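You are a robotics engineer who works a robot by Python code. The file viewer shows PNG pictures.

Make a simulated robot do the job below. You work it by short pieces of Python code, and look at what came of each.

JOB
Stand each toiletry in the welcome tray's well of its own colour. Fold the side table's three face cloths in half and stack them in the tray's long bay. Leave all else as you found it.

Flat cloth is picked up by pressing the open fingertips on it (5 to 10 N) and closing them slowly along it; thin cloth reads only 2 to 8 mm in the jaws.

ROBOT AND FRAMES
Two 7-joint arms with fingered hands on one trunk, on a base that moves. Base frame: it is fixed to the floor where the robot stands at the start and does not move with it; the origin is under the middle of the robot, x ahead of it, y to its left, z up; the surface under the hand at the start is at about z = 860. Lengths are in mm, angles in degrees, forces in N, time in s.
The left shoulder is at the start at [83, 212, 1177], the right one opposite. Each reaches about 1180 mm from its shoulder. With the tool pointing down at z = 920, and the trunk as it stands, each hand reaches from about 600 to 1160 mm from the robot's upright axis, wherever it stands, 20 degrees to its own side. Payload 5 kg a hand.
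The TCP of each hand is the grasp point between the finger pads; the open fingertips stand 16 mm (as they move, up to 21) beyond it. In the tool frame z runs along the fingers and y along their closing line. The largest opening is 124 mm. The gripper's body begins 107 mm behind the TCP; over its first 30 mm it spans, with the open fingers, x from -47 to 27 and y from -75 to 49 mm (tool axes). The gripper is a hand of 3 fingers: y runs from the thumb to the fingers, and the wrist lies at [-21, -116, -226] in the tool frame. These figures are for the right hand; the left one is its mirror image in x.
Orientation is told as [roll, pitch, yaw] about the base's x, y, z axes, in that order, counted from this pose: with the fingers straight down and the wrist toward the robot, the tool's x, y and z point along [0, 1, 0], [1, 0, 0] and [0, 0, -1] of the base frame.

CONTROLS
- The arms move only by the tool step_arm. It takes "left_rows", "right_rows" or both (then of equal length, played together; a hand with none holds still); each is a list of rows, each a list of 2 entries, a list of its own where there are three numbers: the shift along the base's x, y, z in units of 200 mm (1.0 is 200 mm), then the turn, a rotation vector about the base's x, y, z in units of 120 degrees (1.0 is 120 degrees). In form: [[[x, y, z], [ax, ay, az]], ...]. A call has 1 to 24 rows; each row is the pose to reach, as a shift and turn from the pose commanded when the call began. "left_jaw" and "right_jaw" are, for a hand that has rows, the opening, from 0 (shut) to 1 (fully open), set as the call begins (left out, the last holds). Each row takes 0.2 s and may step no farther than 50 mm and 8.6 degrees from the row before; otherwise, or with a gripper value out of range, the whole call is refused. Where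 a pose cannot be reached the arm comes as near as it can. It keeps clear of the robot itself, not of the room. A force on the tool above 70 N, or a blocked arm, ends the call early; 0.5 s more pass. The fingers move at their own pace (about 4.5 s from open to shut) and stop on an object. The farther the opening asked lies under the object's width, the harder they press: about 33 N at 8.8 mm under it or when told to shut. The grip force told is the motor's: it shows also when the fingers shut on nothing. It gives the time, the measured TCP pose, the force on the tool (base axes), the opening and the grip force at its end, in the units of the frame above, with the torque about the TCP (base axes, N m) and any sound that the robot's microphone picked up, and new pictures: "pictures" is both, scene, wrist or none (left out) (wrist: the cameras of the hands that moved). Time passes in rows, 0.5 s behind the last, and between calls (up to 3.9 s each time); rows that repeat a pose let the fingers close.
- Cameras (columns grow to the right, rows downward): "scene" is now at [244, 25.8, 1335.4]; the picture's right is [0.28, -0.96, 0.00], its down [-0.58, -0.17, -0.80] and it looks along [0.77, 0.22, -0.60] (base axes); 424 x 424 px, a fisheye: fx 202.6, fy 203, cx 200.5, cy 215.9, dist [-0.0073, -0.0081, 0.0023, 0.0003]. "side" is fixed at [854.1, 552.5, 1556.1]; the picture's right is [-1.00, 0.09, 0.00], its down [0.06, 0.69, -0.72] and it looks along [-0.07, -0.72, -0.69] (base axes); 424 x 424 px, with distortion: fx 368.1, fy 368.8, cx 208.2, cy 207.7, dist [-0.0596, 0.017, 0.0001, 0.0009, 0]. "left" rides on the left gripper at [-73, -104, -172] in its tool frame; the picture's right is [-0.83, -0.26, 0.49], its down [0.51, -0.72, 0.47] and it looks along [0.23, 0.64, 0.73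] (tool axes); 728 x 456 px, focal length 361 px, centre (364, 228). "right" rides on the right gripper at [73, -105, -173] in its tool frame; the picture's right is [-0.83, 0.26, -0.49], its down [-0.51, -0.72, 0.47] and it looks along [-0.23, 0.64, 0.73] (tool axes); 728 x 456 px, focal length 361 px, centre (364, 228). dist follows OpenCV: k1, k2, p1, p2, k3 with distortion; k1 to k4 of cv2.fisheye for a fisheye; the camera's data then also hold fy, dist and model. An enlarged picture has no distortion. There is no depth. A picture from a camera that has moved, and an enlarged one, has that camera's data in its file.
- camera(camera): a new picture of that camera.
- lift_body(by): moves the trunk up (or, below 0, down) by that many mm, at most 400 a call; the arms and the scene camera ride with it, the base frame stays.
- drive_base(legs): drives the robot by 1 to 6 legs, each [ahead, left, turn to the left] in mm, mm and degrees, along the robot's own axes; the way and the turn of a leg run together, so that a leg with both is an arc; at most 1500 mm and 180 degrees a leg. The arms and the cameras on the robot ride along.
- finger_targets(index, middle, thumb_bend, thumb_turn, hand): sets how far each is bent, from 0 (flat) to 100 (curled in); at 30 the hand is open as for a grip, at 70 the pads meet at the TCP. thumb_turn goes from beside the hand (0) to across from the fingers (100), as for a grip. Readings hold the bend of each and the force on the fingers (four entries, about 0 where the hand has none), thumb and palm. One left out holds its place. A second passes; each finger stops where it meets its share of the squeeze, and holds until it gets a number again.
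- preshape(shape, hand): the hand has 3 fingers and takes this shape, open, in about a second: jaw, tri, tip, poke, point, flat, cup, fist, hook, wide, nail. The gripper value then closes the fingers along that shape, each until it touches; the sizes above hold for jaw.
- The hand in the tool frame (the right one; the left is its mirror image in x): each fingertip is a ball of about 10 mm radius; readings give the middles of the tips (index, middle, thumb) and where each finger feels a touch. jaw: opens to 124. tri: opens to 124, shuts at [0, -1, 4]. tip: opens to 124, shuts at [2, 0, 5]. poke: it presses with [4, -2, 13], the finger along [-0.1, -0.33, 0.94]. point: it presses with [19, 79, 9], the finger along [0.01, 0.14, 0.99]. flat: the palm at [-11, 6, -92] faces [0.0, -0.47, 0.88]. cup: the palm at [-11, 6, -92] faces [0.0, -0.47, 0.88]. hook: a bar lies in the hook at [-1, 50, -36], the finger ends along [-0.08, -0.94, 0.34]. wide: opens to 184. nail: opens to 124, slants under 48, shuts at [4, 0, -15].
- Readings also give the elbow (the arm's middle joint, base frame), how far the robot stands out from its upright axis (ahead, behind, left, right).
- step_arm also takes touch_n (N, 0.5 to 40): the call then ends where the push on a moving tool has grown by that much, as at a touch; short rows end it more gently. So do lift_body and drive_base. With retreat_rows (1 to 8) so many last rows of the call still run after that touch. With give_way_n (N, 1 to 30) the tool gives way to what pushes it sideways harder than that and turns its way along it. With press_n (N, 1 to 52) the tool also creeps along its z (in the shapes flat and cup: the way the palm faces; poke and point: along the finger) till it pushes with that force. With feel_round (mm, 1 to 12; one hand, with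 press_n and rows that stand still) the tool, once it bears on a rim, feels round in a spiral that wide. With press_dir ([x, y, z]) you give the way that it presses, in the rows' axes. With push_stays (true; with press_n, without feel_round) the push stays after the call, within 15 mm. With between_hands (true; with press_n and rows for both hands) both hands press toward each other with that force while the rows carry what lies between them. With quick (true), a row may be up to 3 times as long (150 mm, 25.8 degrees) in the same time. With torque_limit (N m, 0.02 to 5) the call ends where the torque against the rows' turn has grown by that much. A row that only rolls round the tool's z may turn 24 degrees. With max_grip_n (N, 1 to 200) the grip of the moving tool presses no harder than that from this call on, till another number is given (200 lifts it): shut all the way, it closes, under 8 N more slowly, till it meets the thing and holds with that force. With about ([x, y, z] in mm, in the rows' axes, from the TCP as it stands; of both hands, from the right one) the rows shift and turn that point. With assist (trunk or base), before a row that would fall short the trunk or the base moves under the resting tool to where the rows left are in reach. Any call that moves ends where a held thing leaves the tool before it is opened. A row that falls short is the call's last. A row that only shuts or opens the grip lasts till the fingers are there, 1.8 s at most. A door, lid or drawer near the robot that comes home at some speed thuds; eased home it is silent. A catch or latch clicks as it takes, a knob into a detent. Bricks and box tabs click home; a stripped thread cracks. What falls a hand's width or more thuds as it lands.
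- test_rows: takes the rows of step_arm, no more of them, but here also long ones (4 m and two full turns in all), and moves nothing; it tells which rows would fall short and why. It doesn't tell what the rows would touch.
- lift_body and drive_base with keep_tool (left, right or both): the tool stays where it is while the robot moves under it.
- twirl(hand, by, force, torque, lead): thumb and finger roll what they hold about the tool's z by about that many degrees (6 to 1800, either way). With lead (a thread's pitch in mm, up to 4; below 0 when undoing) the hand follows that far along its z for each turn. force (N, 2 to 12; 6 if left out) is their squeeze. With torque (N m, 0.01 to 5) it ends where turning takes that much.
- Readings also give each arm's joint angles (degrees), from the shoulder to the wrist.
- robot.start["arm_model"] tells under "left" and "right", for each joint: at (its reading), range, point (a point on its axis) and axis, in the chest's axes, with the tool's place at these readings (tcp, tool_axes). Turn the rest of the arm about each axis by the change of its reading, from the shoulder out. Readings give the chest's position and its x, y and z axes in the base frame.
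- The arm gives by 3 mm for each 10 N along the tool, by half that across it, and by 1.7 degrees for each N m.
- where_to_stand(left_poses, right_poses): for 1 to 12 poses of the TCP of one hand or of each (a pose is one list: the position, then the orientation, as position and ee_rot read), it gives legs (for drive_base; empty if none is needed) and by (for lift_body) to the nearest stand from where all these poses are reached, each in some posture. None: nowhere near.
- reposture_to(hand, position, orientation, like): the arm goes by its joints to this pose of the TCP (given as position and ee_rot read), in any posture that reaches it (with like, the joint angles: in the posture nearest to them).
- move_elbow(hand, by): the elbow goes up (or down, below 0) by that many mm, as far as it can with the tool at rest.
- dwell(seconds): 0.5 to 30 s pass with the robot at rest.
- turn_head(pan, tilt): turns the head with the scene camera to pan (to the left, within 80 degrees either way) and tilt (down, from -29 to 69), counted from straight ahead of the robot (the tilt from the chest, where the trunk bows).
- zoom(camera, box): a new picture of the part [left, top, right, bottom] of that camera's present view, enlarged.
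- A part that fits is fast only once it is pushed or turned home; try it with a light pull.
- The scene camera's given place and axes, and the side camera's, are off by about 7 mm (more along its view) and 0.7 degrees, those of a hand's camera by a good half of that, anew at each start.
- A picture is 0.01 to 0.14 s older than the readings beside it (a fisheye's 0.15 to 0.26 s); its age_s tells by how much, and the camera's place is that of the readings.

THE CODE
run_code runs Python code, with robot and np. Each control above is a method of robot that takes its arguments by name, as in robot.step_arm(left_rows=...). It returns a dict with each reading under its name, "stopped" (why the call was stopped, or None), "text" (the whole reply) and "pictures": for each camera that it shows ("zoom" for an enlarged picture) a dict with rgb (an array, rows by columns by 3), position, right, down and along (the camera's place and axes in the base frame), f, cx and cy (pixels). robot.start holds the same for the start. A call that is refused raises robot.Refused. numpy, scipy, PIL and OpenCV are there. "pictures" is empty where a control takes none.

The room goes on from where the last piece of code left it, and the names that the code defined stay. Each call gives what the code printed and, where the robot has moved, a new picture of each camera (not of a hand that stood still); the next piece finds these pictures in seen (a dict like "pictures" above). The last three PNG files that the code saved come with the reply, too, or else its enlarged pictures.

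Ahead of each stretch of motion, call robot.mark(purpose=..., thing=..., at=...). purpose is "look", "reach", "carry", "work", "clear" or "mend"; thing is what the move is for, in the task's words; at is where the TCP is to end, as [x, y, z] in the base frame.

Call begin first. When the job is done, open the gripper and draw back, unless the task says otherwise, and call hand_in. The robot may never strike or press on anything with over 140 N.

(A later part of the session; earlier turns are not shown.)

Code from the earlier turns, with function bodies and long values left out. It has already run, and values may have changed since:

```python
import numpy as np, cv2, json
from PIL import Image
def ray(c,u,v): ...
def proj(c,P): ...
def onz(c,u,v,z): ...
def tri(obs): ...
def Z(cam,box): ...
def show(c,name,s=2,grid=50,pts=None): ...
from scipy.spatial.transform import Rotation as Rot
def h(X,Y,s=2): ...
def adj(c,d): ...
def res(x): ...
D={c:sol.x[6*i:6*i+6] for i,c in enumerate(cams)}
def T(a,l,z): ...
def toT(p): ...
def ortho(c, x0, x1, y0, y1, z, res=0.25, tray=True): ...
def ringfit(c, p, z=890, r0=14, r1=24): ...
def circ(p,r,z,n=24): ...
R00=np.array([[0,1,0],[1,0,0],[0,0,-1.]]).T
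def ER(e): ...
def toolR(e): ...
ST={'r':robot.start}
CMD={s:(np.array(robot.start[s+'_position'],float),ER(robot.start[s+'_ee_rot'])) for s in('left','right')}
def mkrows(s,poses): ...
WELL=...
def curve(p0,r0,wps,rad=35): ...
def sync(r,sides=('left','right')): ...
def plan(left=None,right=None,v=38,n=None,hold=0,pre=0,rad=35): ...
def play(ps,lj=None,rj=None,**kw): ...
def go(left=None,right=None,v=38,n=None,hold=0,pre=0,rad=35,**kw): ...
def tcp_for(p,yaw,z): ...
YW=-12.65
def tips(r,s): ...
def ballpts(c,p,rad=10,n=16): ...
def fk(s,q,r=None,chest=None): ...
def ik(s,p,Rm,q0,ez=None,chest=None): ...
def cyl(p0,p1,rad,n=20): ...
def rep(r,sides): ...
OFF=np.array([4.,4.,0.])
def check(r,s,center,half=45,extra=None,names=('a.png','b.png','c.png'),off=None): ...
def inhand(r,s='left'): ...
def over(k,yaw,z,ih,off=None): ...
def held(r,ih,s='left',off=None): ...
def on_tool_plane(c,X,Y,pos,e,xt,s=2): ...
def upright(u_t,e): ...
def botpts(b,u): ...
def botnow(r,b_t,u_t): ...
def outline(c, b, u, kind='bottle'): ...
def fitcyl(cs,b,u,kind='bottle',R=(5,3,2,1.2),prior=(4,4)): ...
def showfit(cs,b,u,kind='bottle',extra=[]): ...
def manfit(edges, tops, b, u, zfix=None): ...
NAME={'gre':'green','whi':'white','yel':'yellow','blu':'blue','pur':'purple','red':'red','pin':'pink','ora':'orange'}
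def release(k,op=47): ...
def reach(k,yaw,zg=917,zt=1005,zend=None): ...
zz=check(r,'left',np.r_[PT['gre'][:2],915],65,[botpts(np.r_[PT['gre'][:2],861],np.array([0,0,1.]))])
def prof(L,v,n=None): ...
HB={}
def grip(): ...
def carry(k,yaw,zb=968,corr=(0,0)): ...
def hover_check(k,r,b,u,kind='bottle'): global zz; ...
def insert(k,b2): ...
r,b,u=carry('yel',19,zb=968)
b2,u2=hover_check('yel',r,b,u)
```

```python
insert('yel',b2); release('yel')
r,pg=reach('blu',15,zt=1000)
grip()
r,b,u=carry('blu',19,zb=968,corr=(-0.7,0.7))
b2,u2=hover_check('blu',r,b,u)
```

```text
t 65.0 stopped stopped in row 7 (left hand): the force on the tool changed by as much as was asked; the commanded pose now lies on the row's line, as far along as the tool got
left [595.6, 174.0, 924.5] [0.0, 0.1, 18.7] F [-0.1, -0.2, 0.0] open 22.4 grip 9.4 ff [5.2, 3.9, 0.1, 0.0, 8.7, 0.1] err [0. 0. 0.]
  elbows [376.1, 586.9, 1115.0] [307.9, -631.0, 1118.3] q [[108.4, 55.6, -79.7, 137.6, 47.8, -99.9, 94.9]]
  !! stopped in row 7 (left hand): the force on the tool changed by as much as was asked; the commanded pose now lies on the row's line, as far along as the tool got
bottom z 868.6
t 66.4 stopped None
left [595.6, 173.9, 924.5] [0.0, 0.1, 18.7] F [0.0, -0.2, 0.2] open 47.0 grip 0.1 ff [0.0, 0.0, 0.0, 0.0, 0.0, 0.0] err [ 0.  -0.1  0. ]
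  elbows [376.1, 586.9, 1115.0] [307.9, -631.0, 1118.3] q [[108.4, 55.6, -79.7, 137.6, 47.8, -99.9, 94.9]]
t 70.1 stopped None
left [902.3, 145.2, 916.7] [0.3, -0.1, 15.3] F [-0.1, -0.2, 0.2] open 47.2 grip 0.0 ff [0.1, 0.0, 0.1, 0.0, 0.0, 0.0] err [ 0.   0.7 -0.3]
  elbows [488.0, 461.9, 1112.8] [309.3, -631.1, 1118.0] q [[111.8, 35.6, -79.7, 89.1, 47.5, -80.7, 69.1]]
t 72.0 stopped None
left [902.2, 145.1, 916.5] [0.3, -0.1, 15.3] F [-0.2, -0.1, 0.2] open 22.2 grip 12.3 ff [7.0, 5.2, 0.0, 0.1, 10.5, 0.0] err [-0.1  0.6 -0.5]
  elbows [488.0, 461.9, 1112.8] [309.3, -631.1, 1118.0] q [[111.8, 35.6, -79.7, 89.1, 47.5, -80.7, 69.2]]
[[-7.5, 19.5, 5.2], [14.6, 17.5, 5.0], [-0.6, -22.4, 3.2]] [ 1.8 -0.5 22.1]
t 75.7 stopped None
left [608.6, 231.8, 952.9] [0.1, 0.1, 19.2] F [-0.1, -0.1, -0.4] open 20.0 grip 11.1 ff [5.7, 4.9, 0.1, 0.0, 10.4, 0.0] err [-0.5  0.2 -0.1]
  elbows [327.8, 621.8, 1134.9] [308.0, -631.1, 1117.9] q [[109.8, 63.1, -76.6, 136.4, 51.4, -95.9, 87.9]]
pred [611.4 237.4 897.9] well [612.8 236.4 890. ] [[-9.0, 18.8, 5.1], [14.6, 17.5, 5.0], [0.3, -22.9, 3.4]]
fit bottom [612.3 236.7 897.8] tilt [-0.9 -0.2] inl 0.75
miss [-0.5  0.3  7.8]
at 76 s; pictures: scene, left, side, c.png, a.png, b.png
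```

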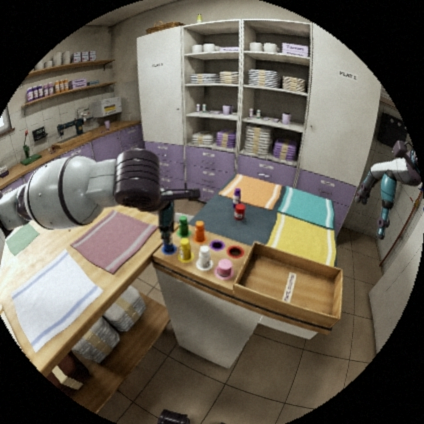

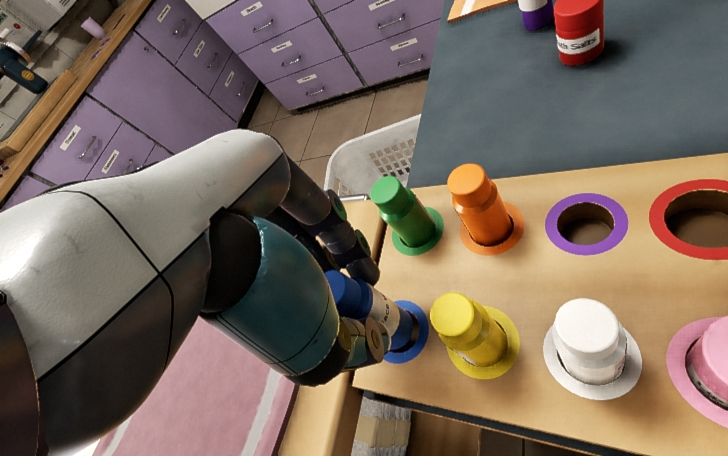

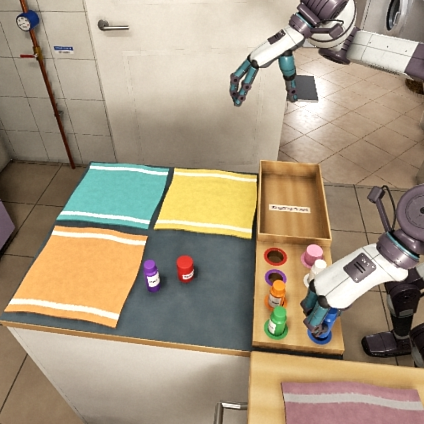

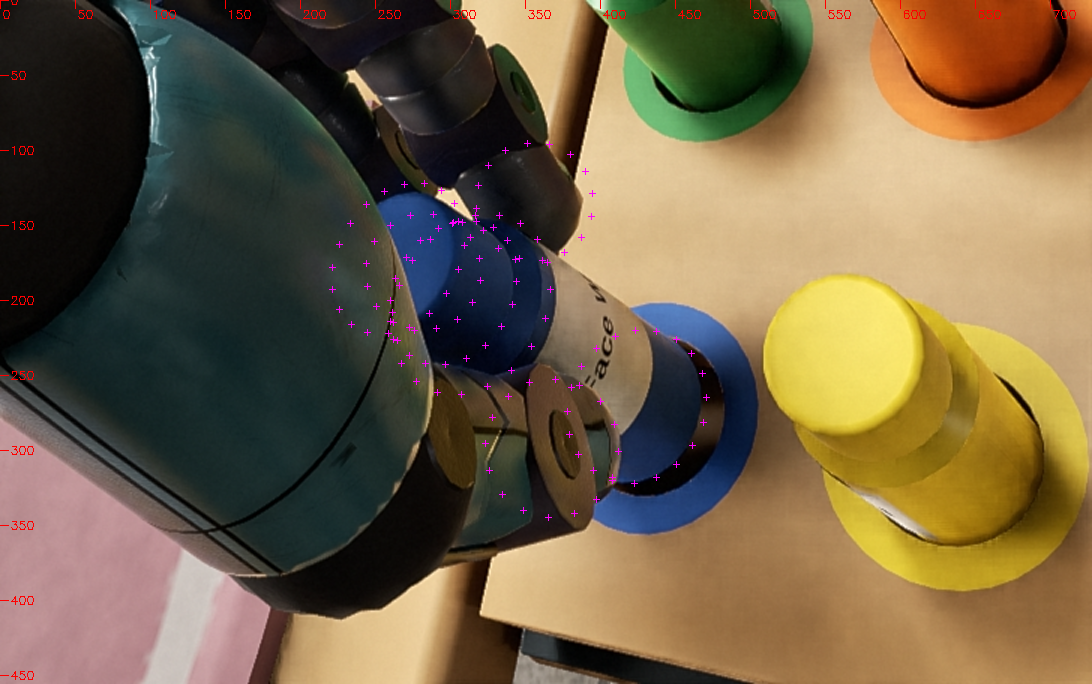

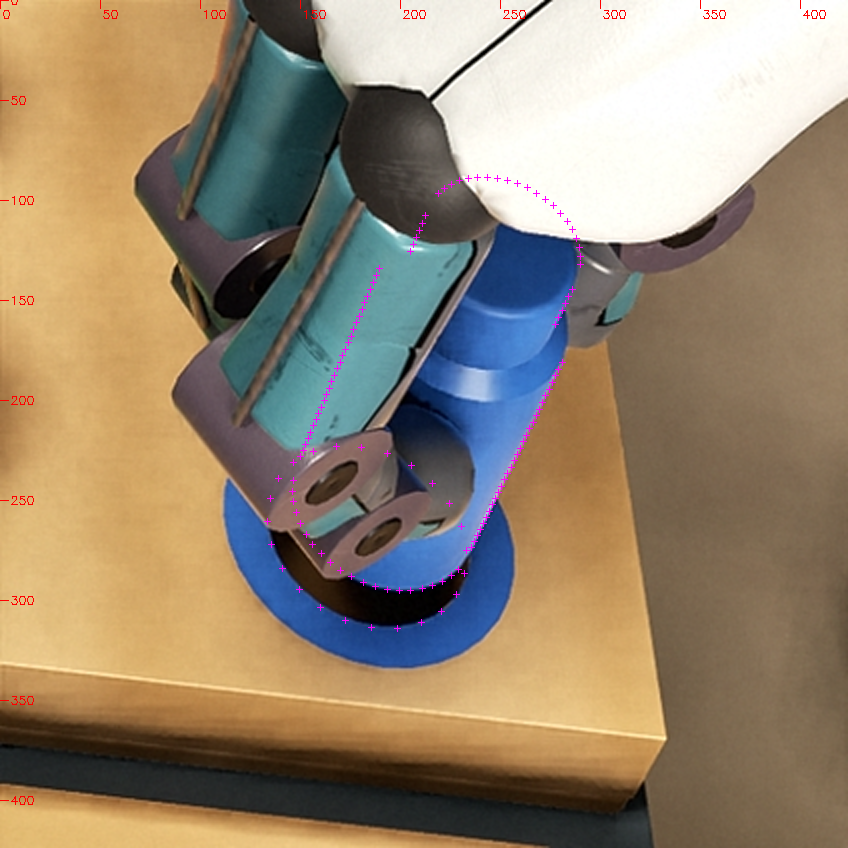

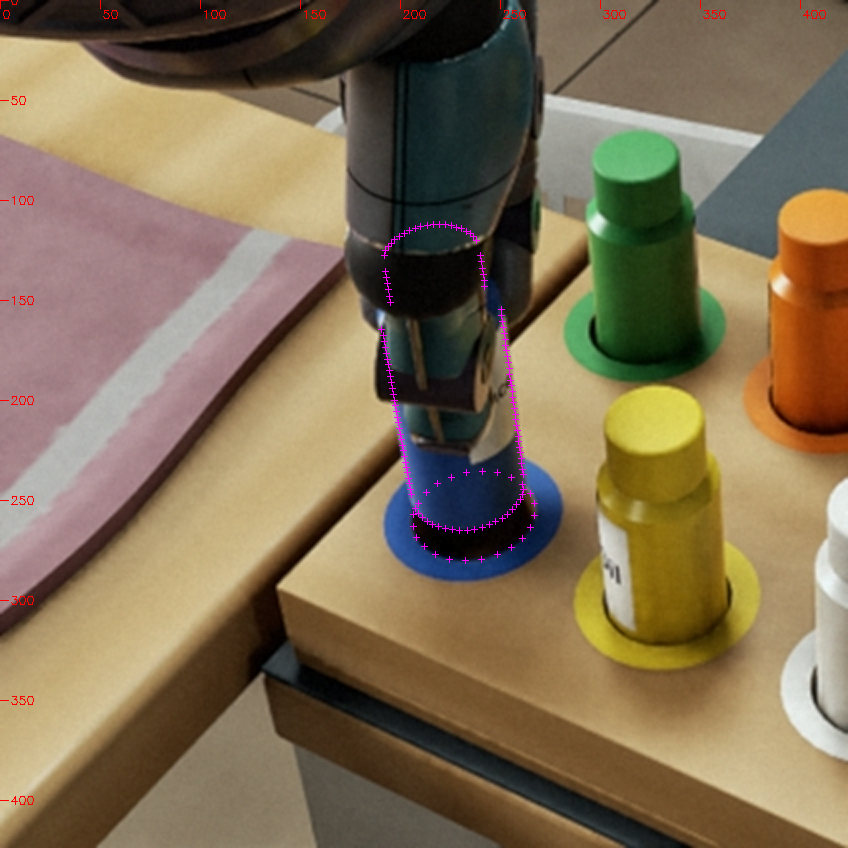

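```python
insert('blu',b2); release('blu')
r,pg=reach('pur',-12,zt=1000)
grip()
r,b,u=carry('pur',-14,zb=935)
b2,u2=hover_check('pur',r,b,u)
```

```text
t 77.9 stopped stopped in row 7 (left hand): the force on the tool changed by as much as was asked; the commanded pose now lies on the row's line, as far along as the tool got
left [609.1, 231.7, 924.3] [0.0, 0.1, 19.2] F [0.0, 0.0, -0.1] open 22.0 grip 11.8 ff [5.8, 4.4, 0.1, 0.1, 10.7, 0.1] err [0. 0. 0.]
  elbows [325.1, 622.8, 1121.1] [308.0, -631.1, 1117.9] q [[106.8, 63.1, -77.7, 136.3, 47.8, -94.2, 88.7]]
  !! stopped in row 7 (left hand): the force on the tool changed by as much as was asked; the commanded pose now lies on the row's line, as far along as the tool got
bottom z 869.3
t 79.2 stopped None
left [609.1, 231.8, 924.3] [0.0, 0.1, 19.2] F [-0.1, -0.1, 0.1] open 46.0 grip 0.0 ff [0.0, 0.0, 0.0, 0.0, 0.0, 0.0] err [0.  0.1 0. ]
  elbows [325.1, 622.8, 1121.1] [308.0, -631.1, 1117.9] q [[106.8, 63.1, -77.7, 136.3, 47.8, -94.2, 88.7]]
t 82.9 stopped None
left [929.4, 70.9, 916.3] [0.4, -0.2, -12.0] F [0.0, -0.2, 0.1] open 46.2 grip 0.0 ff [0.1, 0.0, 0.1, 0.0, 0.0, 0.0] err [ 0.1  0.4 -0.7]
  elbows [506.0, 426.1, 1105.0] [308.0, -631.1, 1117.9] q [[110.8, 30.7, -77.4, 81.8, 55.9, -66.6, 41.3]]
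t 84.8 stopped None
left [929.2, 71.0, 916.6] [0.4, -0.3, -11.9] F [-0.2, -0.1, 0.2] open 21.4 grip 9.2 ff [5.0, 2.9, 0.1, 0.1, 7.9, 0.1] err [-0.1  0.5 -0.4]
  elbows [506.0, 426.1, 1105.0] [308.0, -631.1, 1117.9] q [[110.8, 30.8, -77.4, 81.8, 55.9, -66.6, 41.3]]
[[-9.3, 18.5, 5.0], [14.9, 19.4, 4.6], [-0.2, -23.3, 3.6]] [ 3.5 -0.6 23. ]
t 87.9 stopped None
left [664.0, 93.4, 952.6] [0.2, -0.4, -13.7] F [-0.1, -0.1, -0.4] open 20.6 grip 12.2 ff [6.9, 3.5, 0.1, 0.0, 10.7, 0.0] err [ 0.  -0.  -0.5]
  elbows [411.1, 556.1, 1113.0] [307.9, -631.9, 1118.9] q [[108.8, 49.9, -75.5, 126.9, 53.4, -80.7, 62.0]]
pred [668.7 101.1 897.5] well [668.2 101.  890. ] [[-9.3, 18.5, 5.0], [15.9, 18.7, 4.3], [0.7, -23.5, 3.2]]
fit bottom [669.4 100.4 897.2] tilt [-0.6 -1.6] inl 0.7
miss [ 1.1 -0.7  7.2]
at 88 s; pictures: scene, left, side, c.png, a.png, b.png
```

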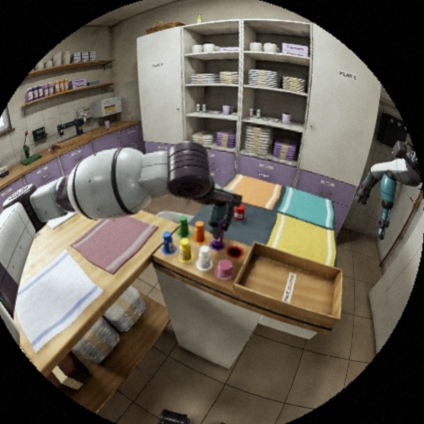

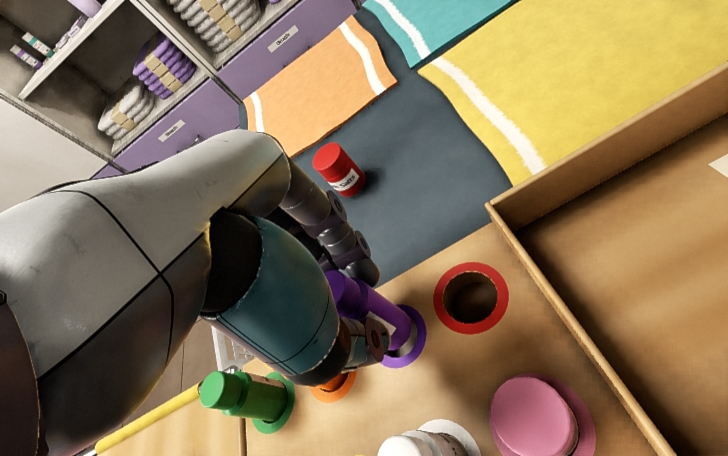

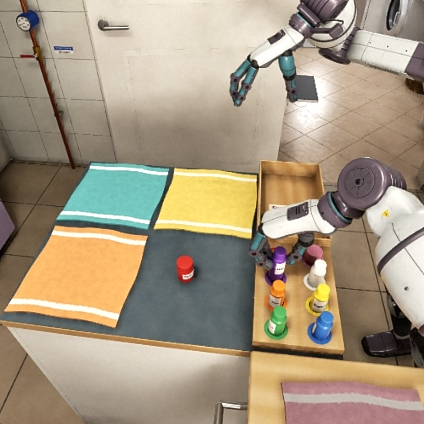

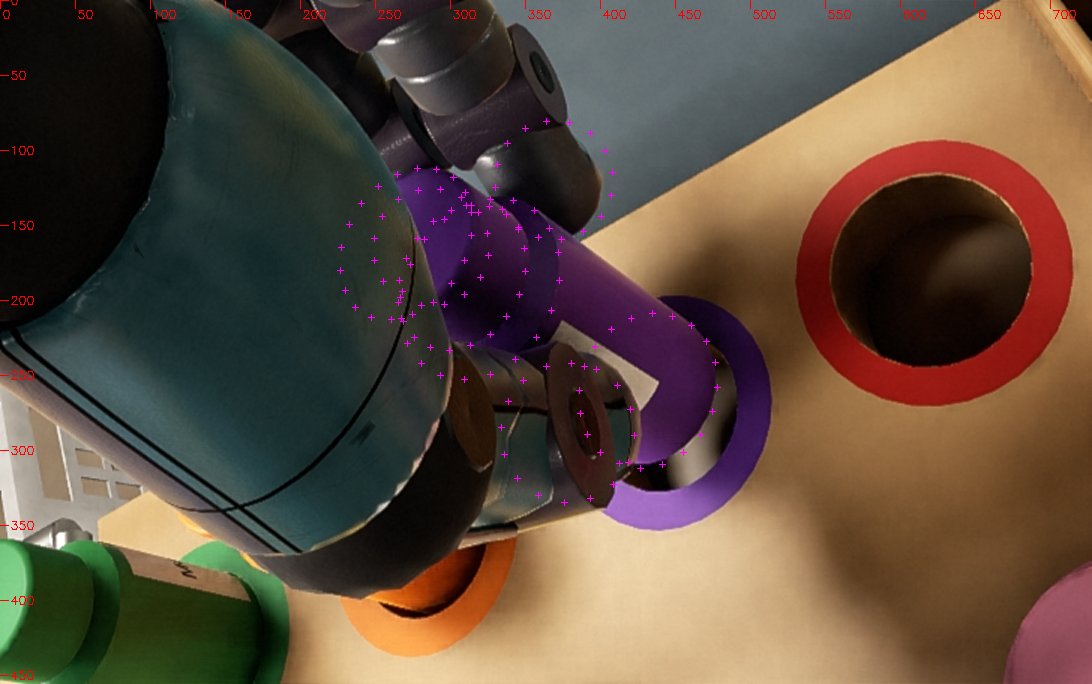

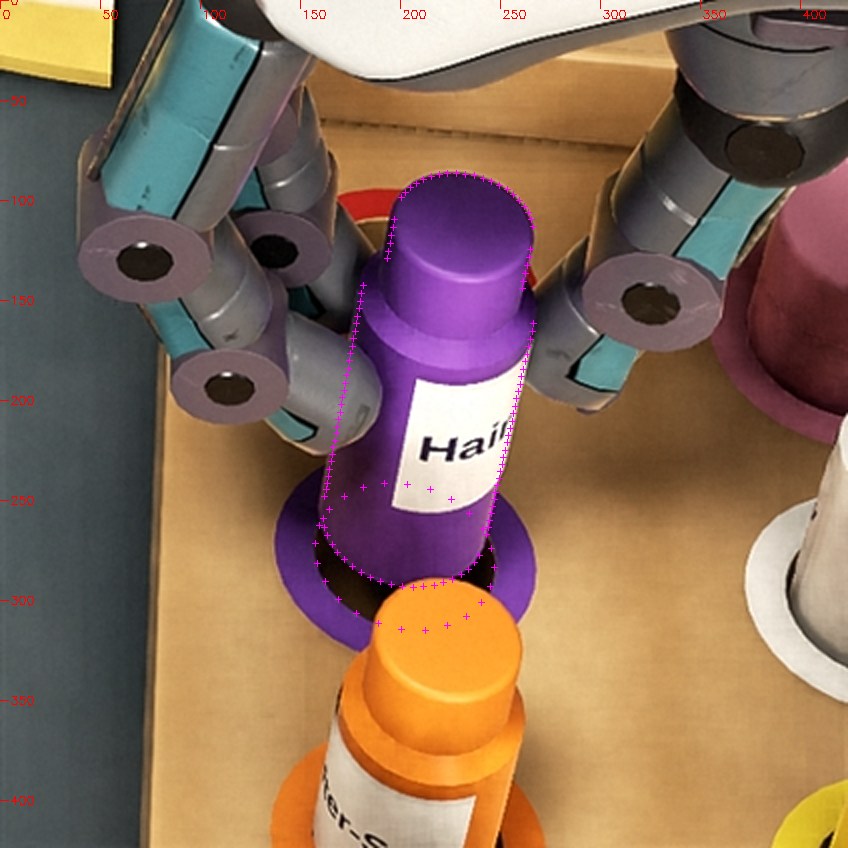

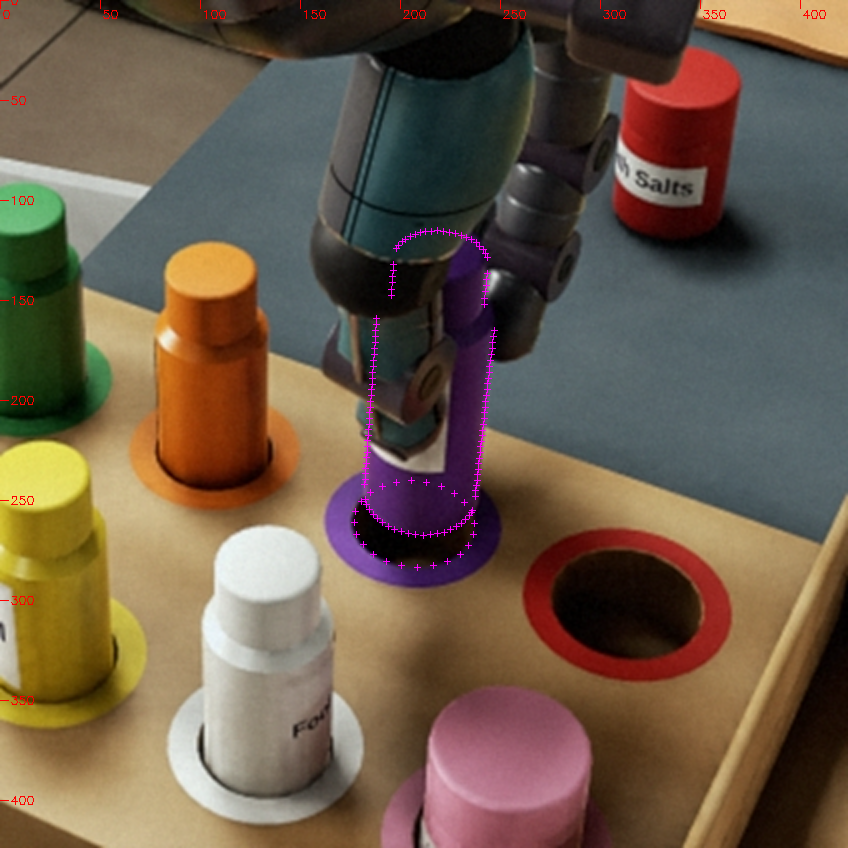

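```python
insert('pur',b2); release('pur',op=52)
r,pg=reach('red',-12.65,zg=906,zt=990)
grip()
r,b,u=carry('red',-12.65,zb=935,corr=(-0.5,0.3))
b2,u2=hover_check('red',r,b,u,kind='jar')
```

```text
t 90.1 stopped stopped in row 7 (left hand): the force on the tool changed by as much as was asked; the commanded pose now lies on the row's line, as far along as the tool got
left [662.9, 94.6, 924.4] [0.2, -0.4, -13.7] F [-0.1, -0.2, 0.7] open 20.6 grip 12.1 ff [7.1, 3.6, 0.0, 0.0, 10.8, 0.1] err [0. 0. 0.]
  elbows [407.1, 557.9, 1102.0] [307.9, -631.9, 1118.9] q [[106.9, 50.3, -77.3, 126.9, 50.4, -78.8, 62.8]]
  !! stopped in row 7 (left hand): the force on the tool changed by as much as was asked; the commanded pose now lies on the row's line, as far along as the tool got
bottom z 869.3
t 91.6 stopped None
left [662.9, 94.5, 924.1] [0.2, -0.4, -13.7] F [-0.1, -0.2, 0.1] open 50.2 grip 0.1 ff [0.0, 0.0, 0.1, 0.0, 0.1, 0.0] err [ 0.  -0.1 -0.3]
  elbows [407.1, 557.9, 1102.0] [308.0, -630.9, 1118.9] q [[106.9, 50.3, -77.3, 126.9, 50.4, -78.8, 62.8]]
t 94.5 stopped None
left [856.0, 48.2, 906.1] [0.0, -0.1, -12.8] F [-0.2, 0.0, 0.0] open 50.3 grip 0.1 ff [0.0, 0.0, 0.0, 0.1, 0.0, 0.1] err [-0.6 -0.1  0.1]
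  elbows [490.1, 453.0, 1094.1] [307.8, -631.0, 1118.1] q [[109.0, 34.4, -78.0, 94.8, 52.6, -70.2, 49.6]]
t 96.0 stopped None
left [856.5, 48.2, 905.4] [0.0, -0.1, -12.8] F [-0.2, 0.0, 0.0] open 27.7 grip 8.8 ff [5.8, 1.7, 0.0, 0.1, 8.0, 0.1] err [-0.1 -0.1 -0.6]
  elbows [490.1, 453.0, 1094.1] [307.8, -631.0, 1118.1] q [[108.9, 34.4, -78.0, 94.8, 52.6, -70.2, 49.6]]
[[-8.8, 20.8, 5.0], [16.5, 22.3, 3.9], [-0.3, -26.1, 3.3]] [ 5.2 -0.9 25.8]
t 98.9 stopped None
left [650.0, 33.2, 941.8] [0.2, 0.2, -12.8] F [-0.2, -0.1, -0.4] open 25.0 grip 12.4 ff [7.9, 3.4, 0.0, 0.0, 11.5, 0.1] err [-0.3 -0.2 -0.1]
  elbows [453.1, 508.0, 1106.1] [308.2, -632.0, 1119.0] q [[109.2, 42.4, -77.8, 126.6, 50.7, -85.4, 68.8]]
pred [654.2  42.6 897.9] well [655.1  42.4 890. ] [[-8.8, 20.8, 5.0], [16.3, 22.8, 5.3], [-0.6, -25.8, 4.0]]
fit bottom [654.5  41.7 897.3] tilt [ 0.6 -3.4] inl 0.69
miss [-0.6 -0.7  7.3]
at 99 s; pictures: scene, left, side, c.png, a.png, b.png
```

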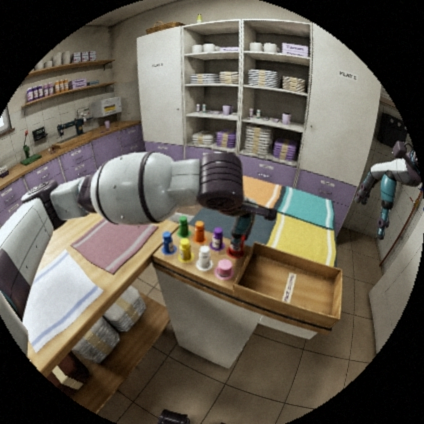

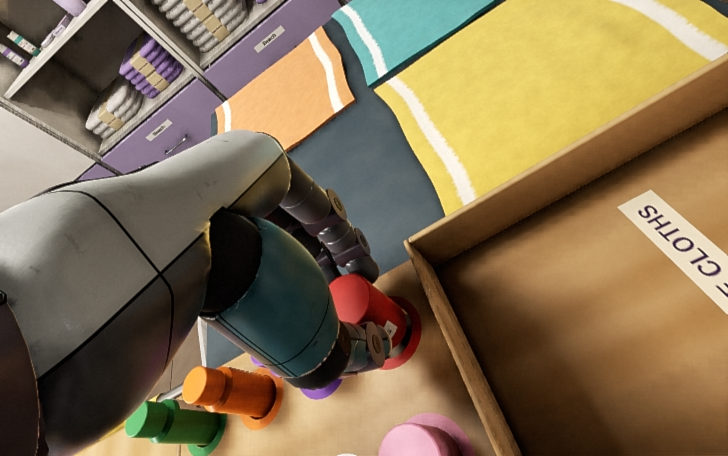

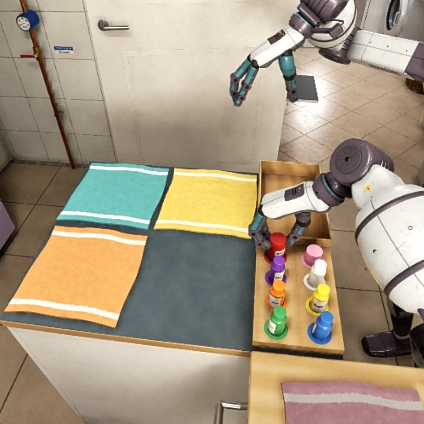

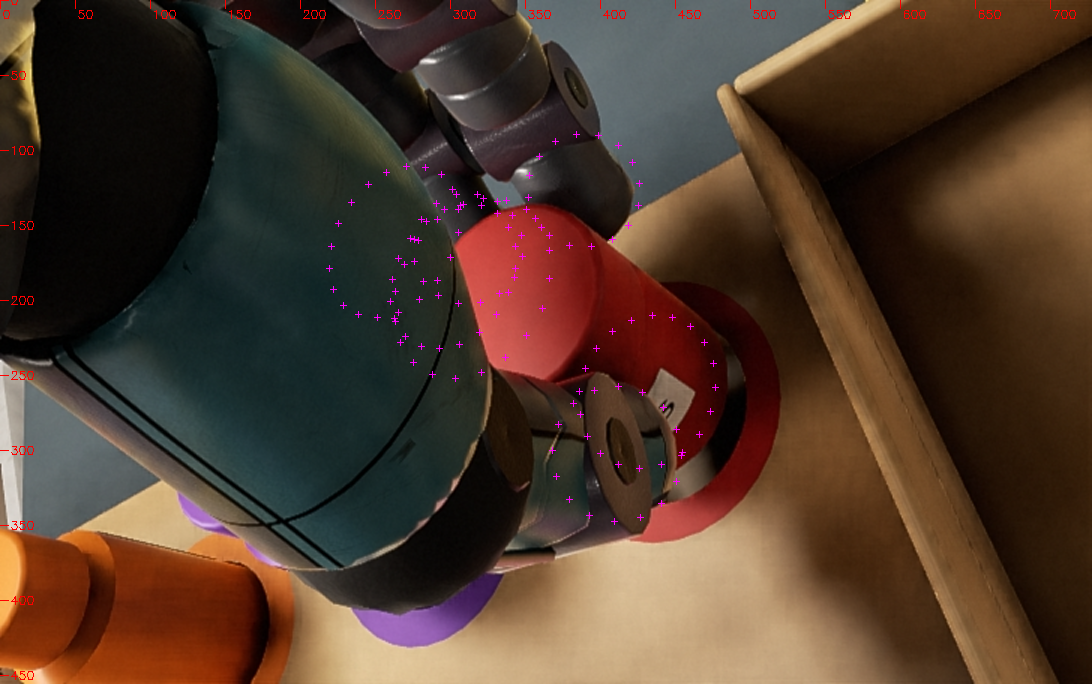

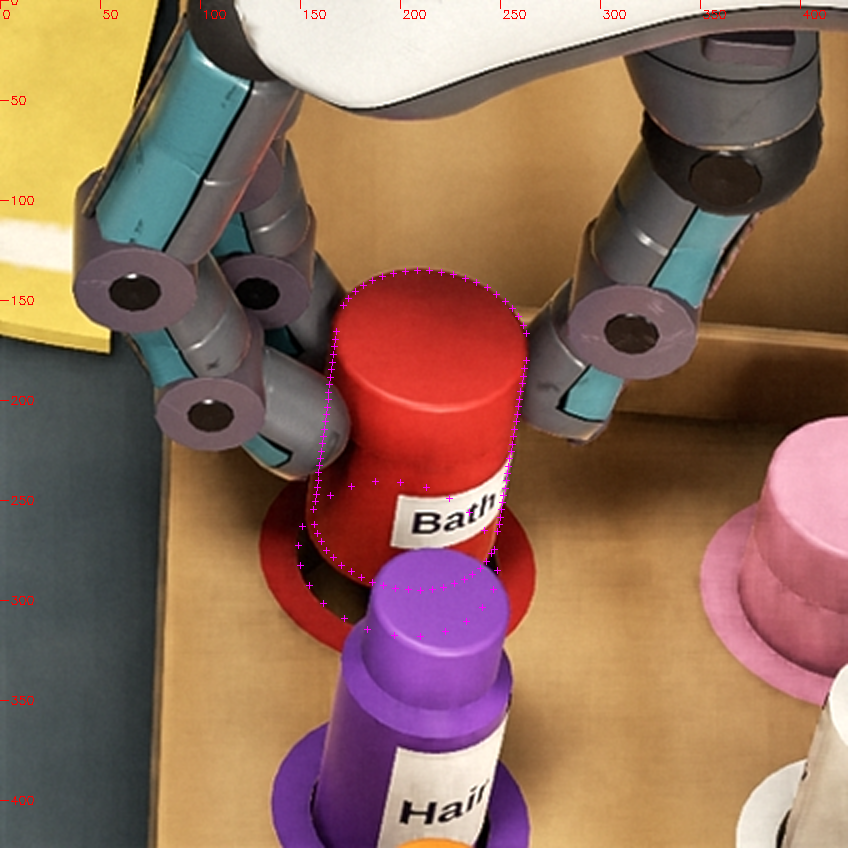

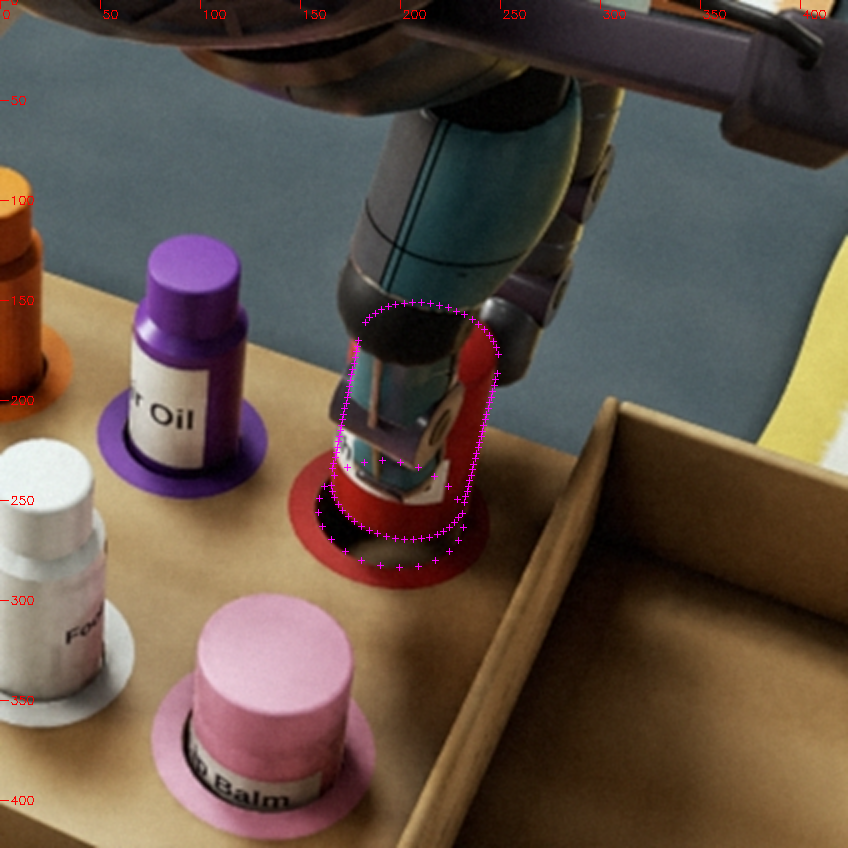

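```python
insert('red',b2+[0,-0.3,0]); release('red',op=50)
zs_y=adj(Z('side',[145,145,275,275]),D['side']); zs_t=adj(Z('side',[45,130,175,260]),D['side']); zs_o=adj(Z('side',[0,195,160,355]),D['side'])
def orthoshow(c,name,a0,a1,l0,l1,z,res=0.4,pts=None,grid=25):
    im,xs,ys=ortho(c,a0,a1,l0,l1,z,res); im=im.copy()
    for a in np.arange(np.ceil(a0/grid)*grid,a1,grid):
        y=int((a1-a)/res); cv2.line(im,(0,y),(10,y),(255,0,0),1); cv2.putText(im,str(int(a)),(12,y+4),0,.38,(255,0,0),1)
        for l in np.arange(np.ceil(l0/grid)*grid,l1,grid): cv2.circle(im,(int((l1-l)/res),y),1,(255,0,0),-1)
    for l in np.arange(np.ceil(l0/grid)*grid,l1,grid):
        x=int((l1-l)/res); cv2.line(im,(x,0),(x,10),(255,0,0),1); cv2.putText(im,str(int(l)),(x-10,22),0,.38,(255,0,0),1)
    if pts is not None:
        for a,l in pts: cv2.drawMarker(im,(int((l1-l)/res),int((a1-a)/res)),(255,0,255),cv2.MARKER_CROSS,9,1)
    Image.fromarray(im).save(name); return im
orthoshow(zs_y,'a.png',655,960,-170,140,865.5);orthoshow(zs_t,'b.png',920,1225,-170,140,865.5);orthoshow(zs_o,'c.png',920,1225,110,420,865.5)
```

```text
t 101.0 stopped stopped in row 7 (left hand): the force on the tool changed by as much as was asked; the commanded pose now lies on the row's line, as far along as the tool got
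left [650.1, 33.9, 913.6] [0.2, 0.3, -12.8] F [-0.2, 0.2, 0.5] open 25.0 grip 12.0 ff [8.3, 3.4, 0.0, 0.0, 12.0, 0.0] err [0. 0. 0.]
  elbows [449.1, 509.0, 1088.9] [308.2, -632.0, 1119.0] q [[106.6, 42.5, -78.8, 126.4, 47.6, -84.0, 69.0]]
  !! stopped in row 7 (left hand): the force on the tool changed by as much as was asked; the commanded pose now lies on the row's line, as far along as the tool got
bottom z 869.7
t 102.5 stopped None
left [650.2, 33.8, 913.3] [0.2, 0.3, -12.8] F [-0.2, -0.1, 0.1] open 47.8 grip 0.1 ff [0.0, 0.0, 0.0, 0.1, 0.0, 0.0] err [ 0.1 -0.1 -0.3]
  elbows [449.1, 509.0, 1088.9] [308.2, -632.0, 1119.0] q [[106.6, 42.5, -78.8, 126.4, 47.5, -84.0, 69.0]]
at 103 s; pictures: scene, left, side, a.png, b.png, c.png
```

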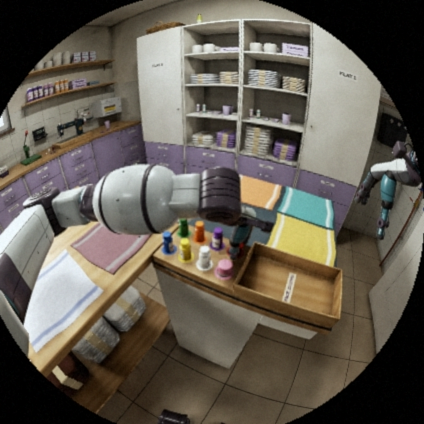

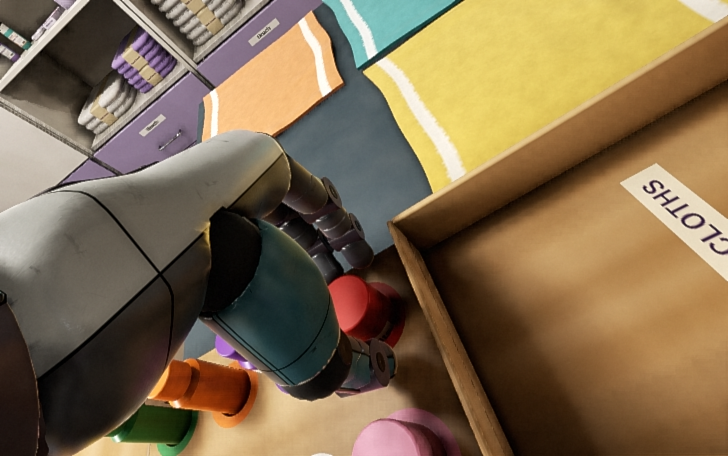

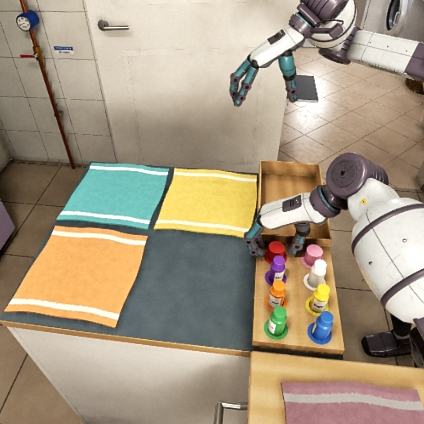

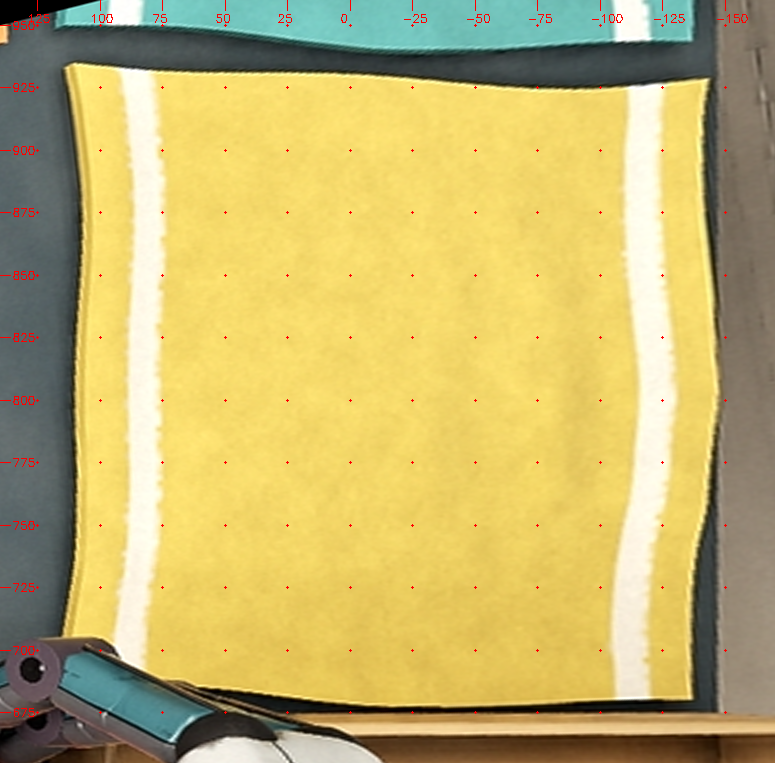

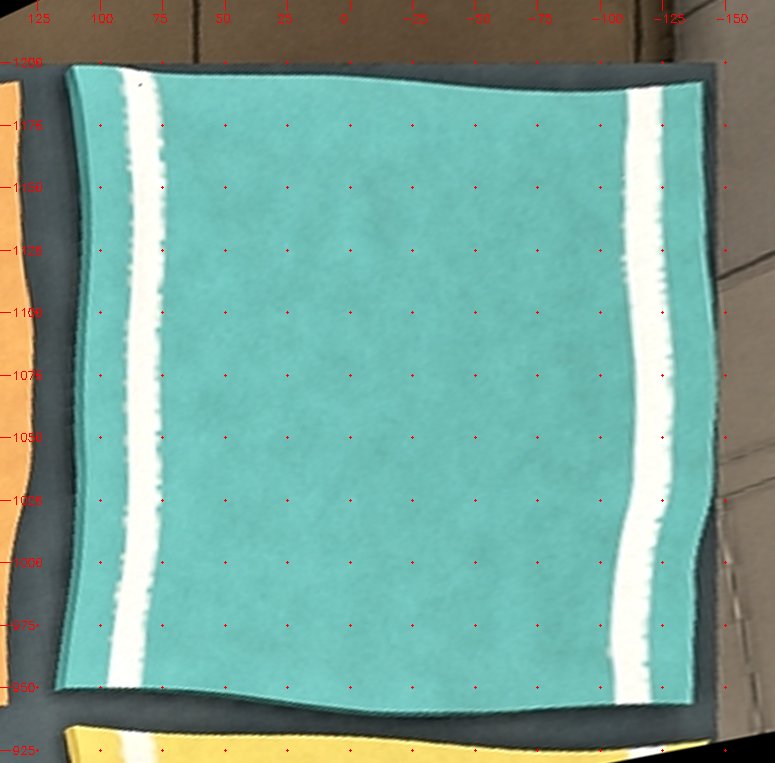

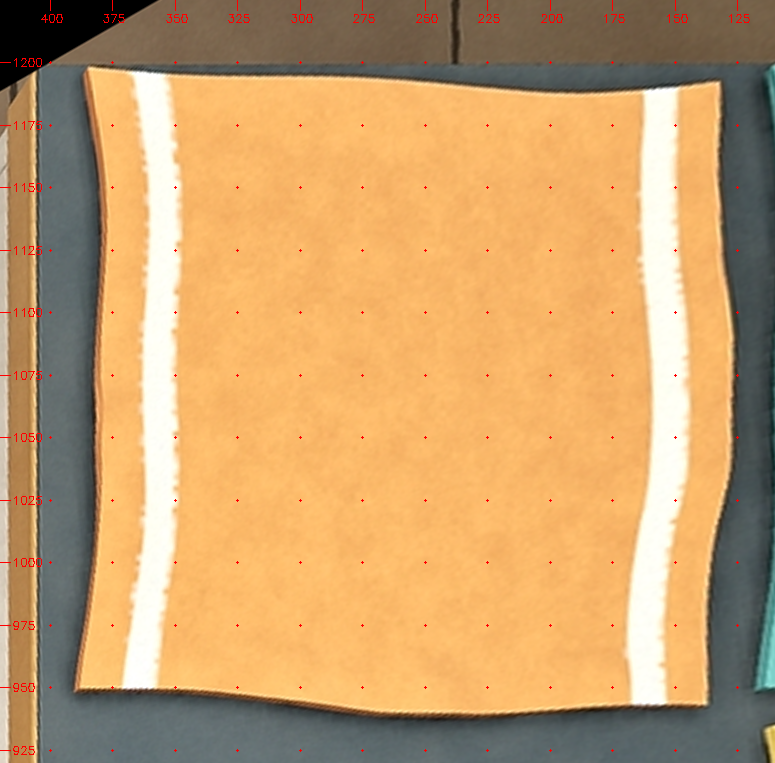

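```python
def HR(s,pitch=0,roll=0,yaw=0):
    # tray-aligned hand: pitch>0 = wrist toward robot, roll/yaw>0 = leaning outward
    g=1 if s=='left' else -1
    return Rot.from_euler('z',YW,degrees=True)*Rot.from_euler('y',-pitch,degrees=True)*Rot.from_euler('x',-g*roll,degrees=True)*Rot.from_euler('z',-g*yaw,degrees=True)
def pair(a,l,z,d=97,pitch=0,roll=3,yaw=5):
    return {'left':(T(a,l+d,z),HR('left',pitch,roll,yaw)),'right':(T(a,l-d,z),HR('right',pitch,roll,yaw))}
print((HR('left',20,0,0).as_matrix()@R00@[0,0,1]).round(2),(HR('left',0,10,0).as_matrix()@R00@[0,0,1]).round(2),(HR('left',0,0,10).as_matrix()@R00@[0,1,0]).round(2))
def trows(prs):
    return robot.test_rows(left_rows=mkrows('left',[p['left'] for p in prs]),right_rows=mkrows('right',[p['right'] for p in prs]))['text']
for d,ro,ya in[(97,0,0),(100,0,0),(97,3,5),(97,0,8),(95,5,5),(90,5,8)]:
    print(d,ro,ya,trows([pair(806,-16,1000,d,0,ro,ya),pair(806,-16,876,d,0,ro,ya)]),'\n')
def wts(prs):
    f=lambda s:[list(map(float,np.r_[p[s][0],p[s][1].as_euler('xyz',degrees=True)])) for p in prs]
    return robot.where_to_stand(left_poses=f('left'),right_poses=f('right'))['text']
put=[pair(655,-2,1040),pair(650,-2,975),pair(548,-2,900,pitch=20)]
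print(wts(put)); print(wts(put+[pair(806,-16,876)])); print(wts(put+[pair(1070,-16,876)])); print(wts(put+[pair(1070,258,876)]))
print(wts([pair(1070,-16,876)])); print(wts([pair(1070,258,876)]))
```

```text
[ 0.33 -0.07 -0.94] [-0.04 -0.17 -0.98] [ 0.92 -0.39  0.  ]
97 0 0 every row is in reach
left fingertips at the last pose, as now bent (base frame): [[837.0, -114.0, 871.0], [842.0, -90.0, 871.0], [769.0, -90.0, 872.0]]
right fingertips at the last pose, as now bent (base frame): [[833.0, -294.0, 872.0], [829.0, -318.0, 871.0], [692.0, -271.0, 874.0]] 

100 0 0 every row is in reach
left fingertips at the last pose, as now bent (base frame): [[837.0, -111.0, 871.0], [843.0, -87.0, 871.0], [770.0, -87.0, 872.0]]
right fingertips at the last pose, as now bent (base frame): [[832.0, -296.0, 872.0], [828.0, -321.0, 871.0], [691.0, -274.0, 874.0]] 

97 3 5 every row is in reach
left fingertips at the last pose, as now bent (base frame): [[835.0, -117.0, 872.0], [843.0, -93.0, 870.0], [770.0, -87.0, 872.0]]
right fingertips at the last pose, as now bent (base frame): [[833.0, -287.0, 873.0], [831.0, -312.0, 870.0], [690.0, -277.0, 874.0]] 

97 0 8 every row is in reach
left fingertips at the last pose, as now bent (base frame): [[834.0, -118.0, 871.0], [843.0, -95.0, 871.0], [771.0, -85.0, 872.0]]
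right fingertips at the last pose, as now bent (base frame): [[833.0, -284.0, 872.0], [832.0, -309.0, 871.0], [690.0, -281.0, 874.0]] 

95 5 5 every row is in reach
left fingertips at the last pose, as now bent (base frame): [[834.0, -119.0, 872.0], [842.0, -95.0, 870.0], [770.0, -89.0, 872.0]]
right fingertips at the last pose, as now bent (base frame): [[834.0, -285.0, 873.0], [832.0, -310.0, 870.0], [691.0, -275.0, 873.0]] 

90 5 8 every row is in reach
left fingertips at the last pose, as now bent (base frame): [[832.0, -125.0, 872.0], [841.0, -102.0, 870.0], [769.0, -92.0, 871.0]]
right fingertips at the last pose, as now bent (base frame): [[835.0, -276.0, 874.0], [834.0, -301.0, 870.0], [692.0, -274.0, 873.0]] 

legs: [[-75.0, 0.0, 0.0]]
by: 100.0
legs: [[0.0, 0.0, -15.0]]
by: 100.0
legs: [[450.0, -525.0, 0.0]]
by: -300.0
legs: [[525.0, -525.0, 0.0]]
by: -300.0
legs: [[150.0, -150.0, 0.0]]
by: -100.0
legs: [[225.0, 75.0, 0.0]]
by: 0.0
at 103 s; pictures: scene, side
```

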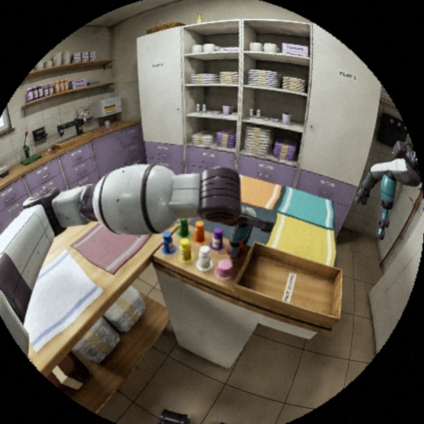

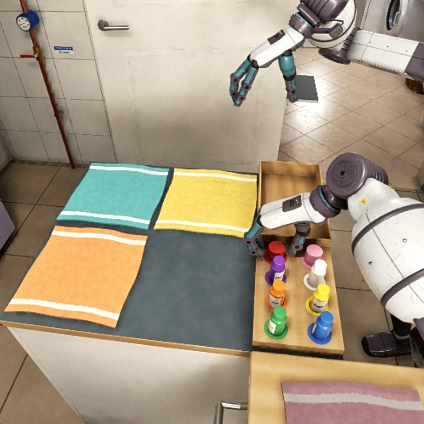

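```python
z1=adj(Z('scene',[100,250,300,424]),D['scene']); z2=adj(Z('side',[320,170,424,380]),D['side']); z3=adj(Z('side',[215,0,375,130]),D['side'])
show(z1,'a.png');show(z2,'b.png');show(z3,'c.png')
sc=adj(robot.camera(camera='scene')['pictures']['scene'],D['scene'])
for nm,u,v in[('ped left',178,345),('ped right',229,369),('shelf?',168,310)]:
    print(nm,toT(onz(sc,u,v,0)).round(0))
```

```text
ped left [492. 405.   0.]
ped right [493.  43.   0.]
shelf? [685. 610.   0.]
at 103 s; pictures: a.png, b.png, c.png
```

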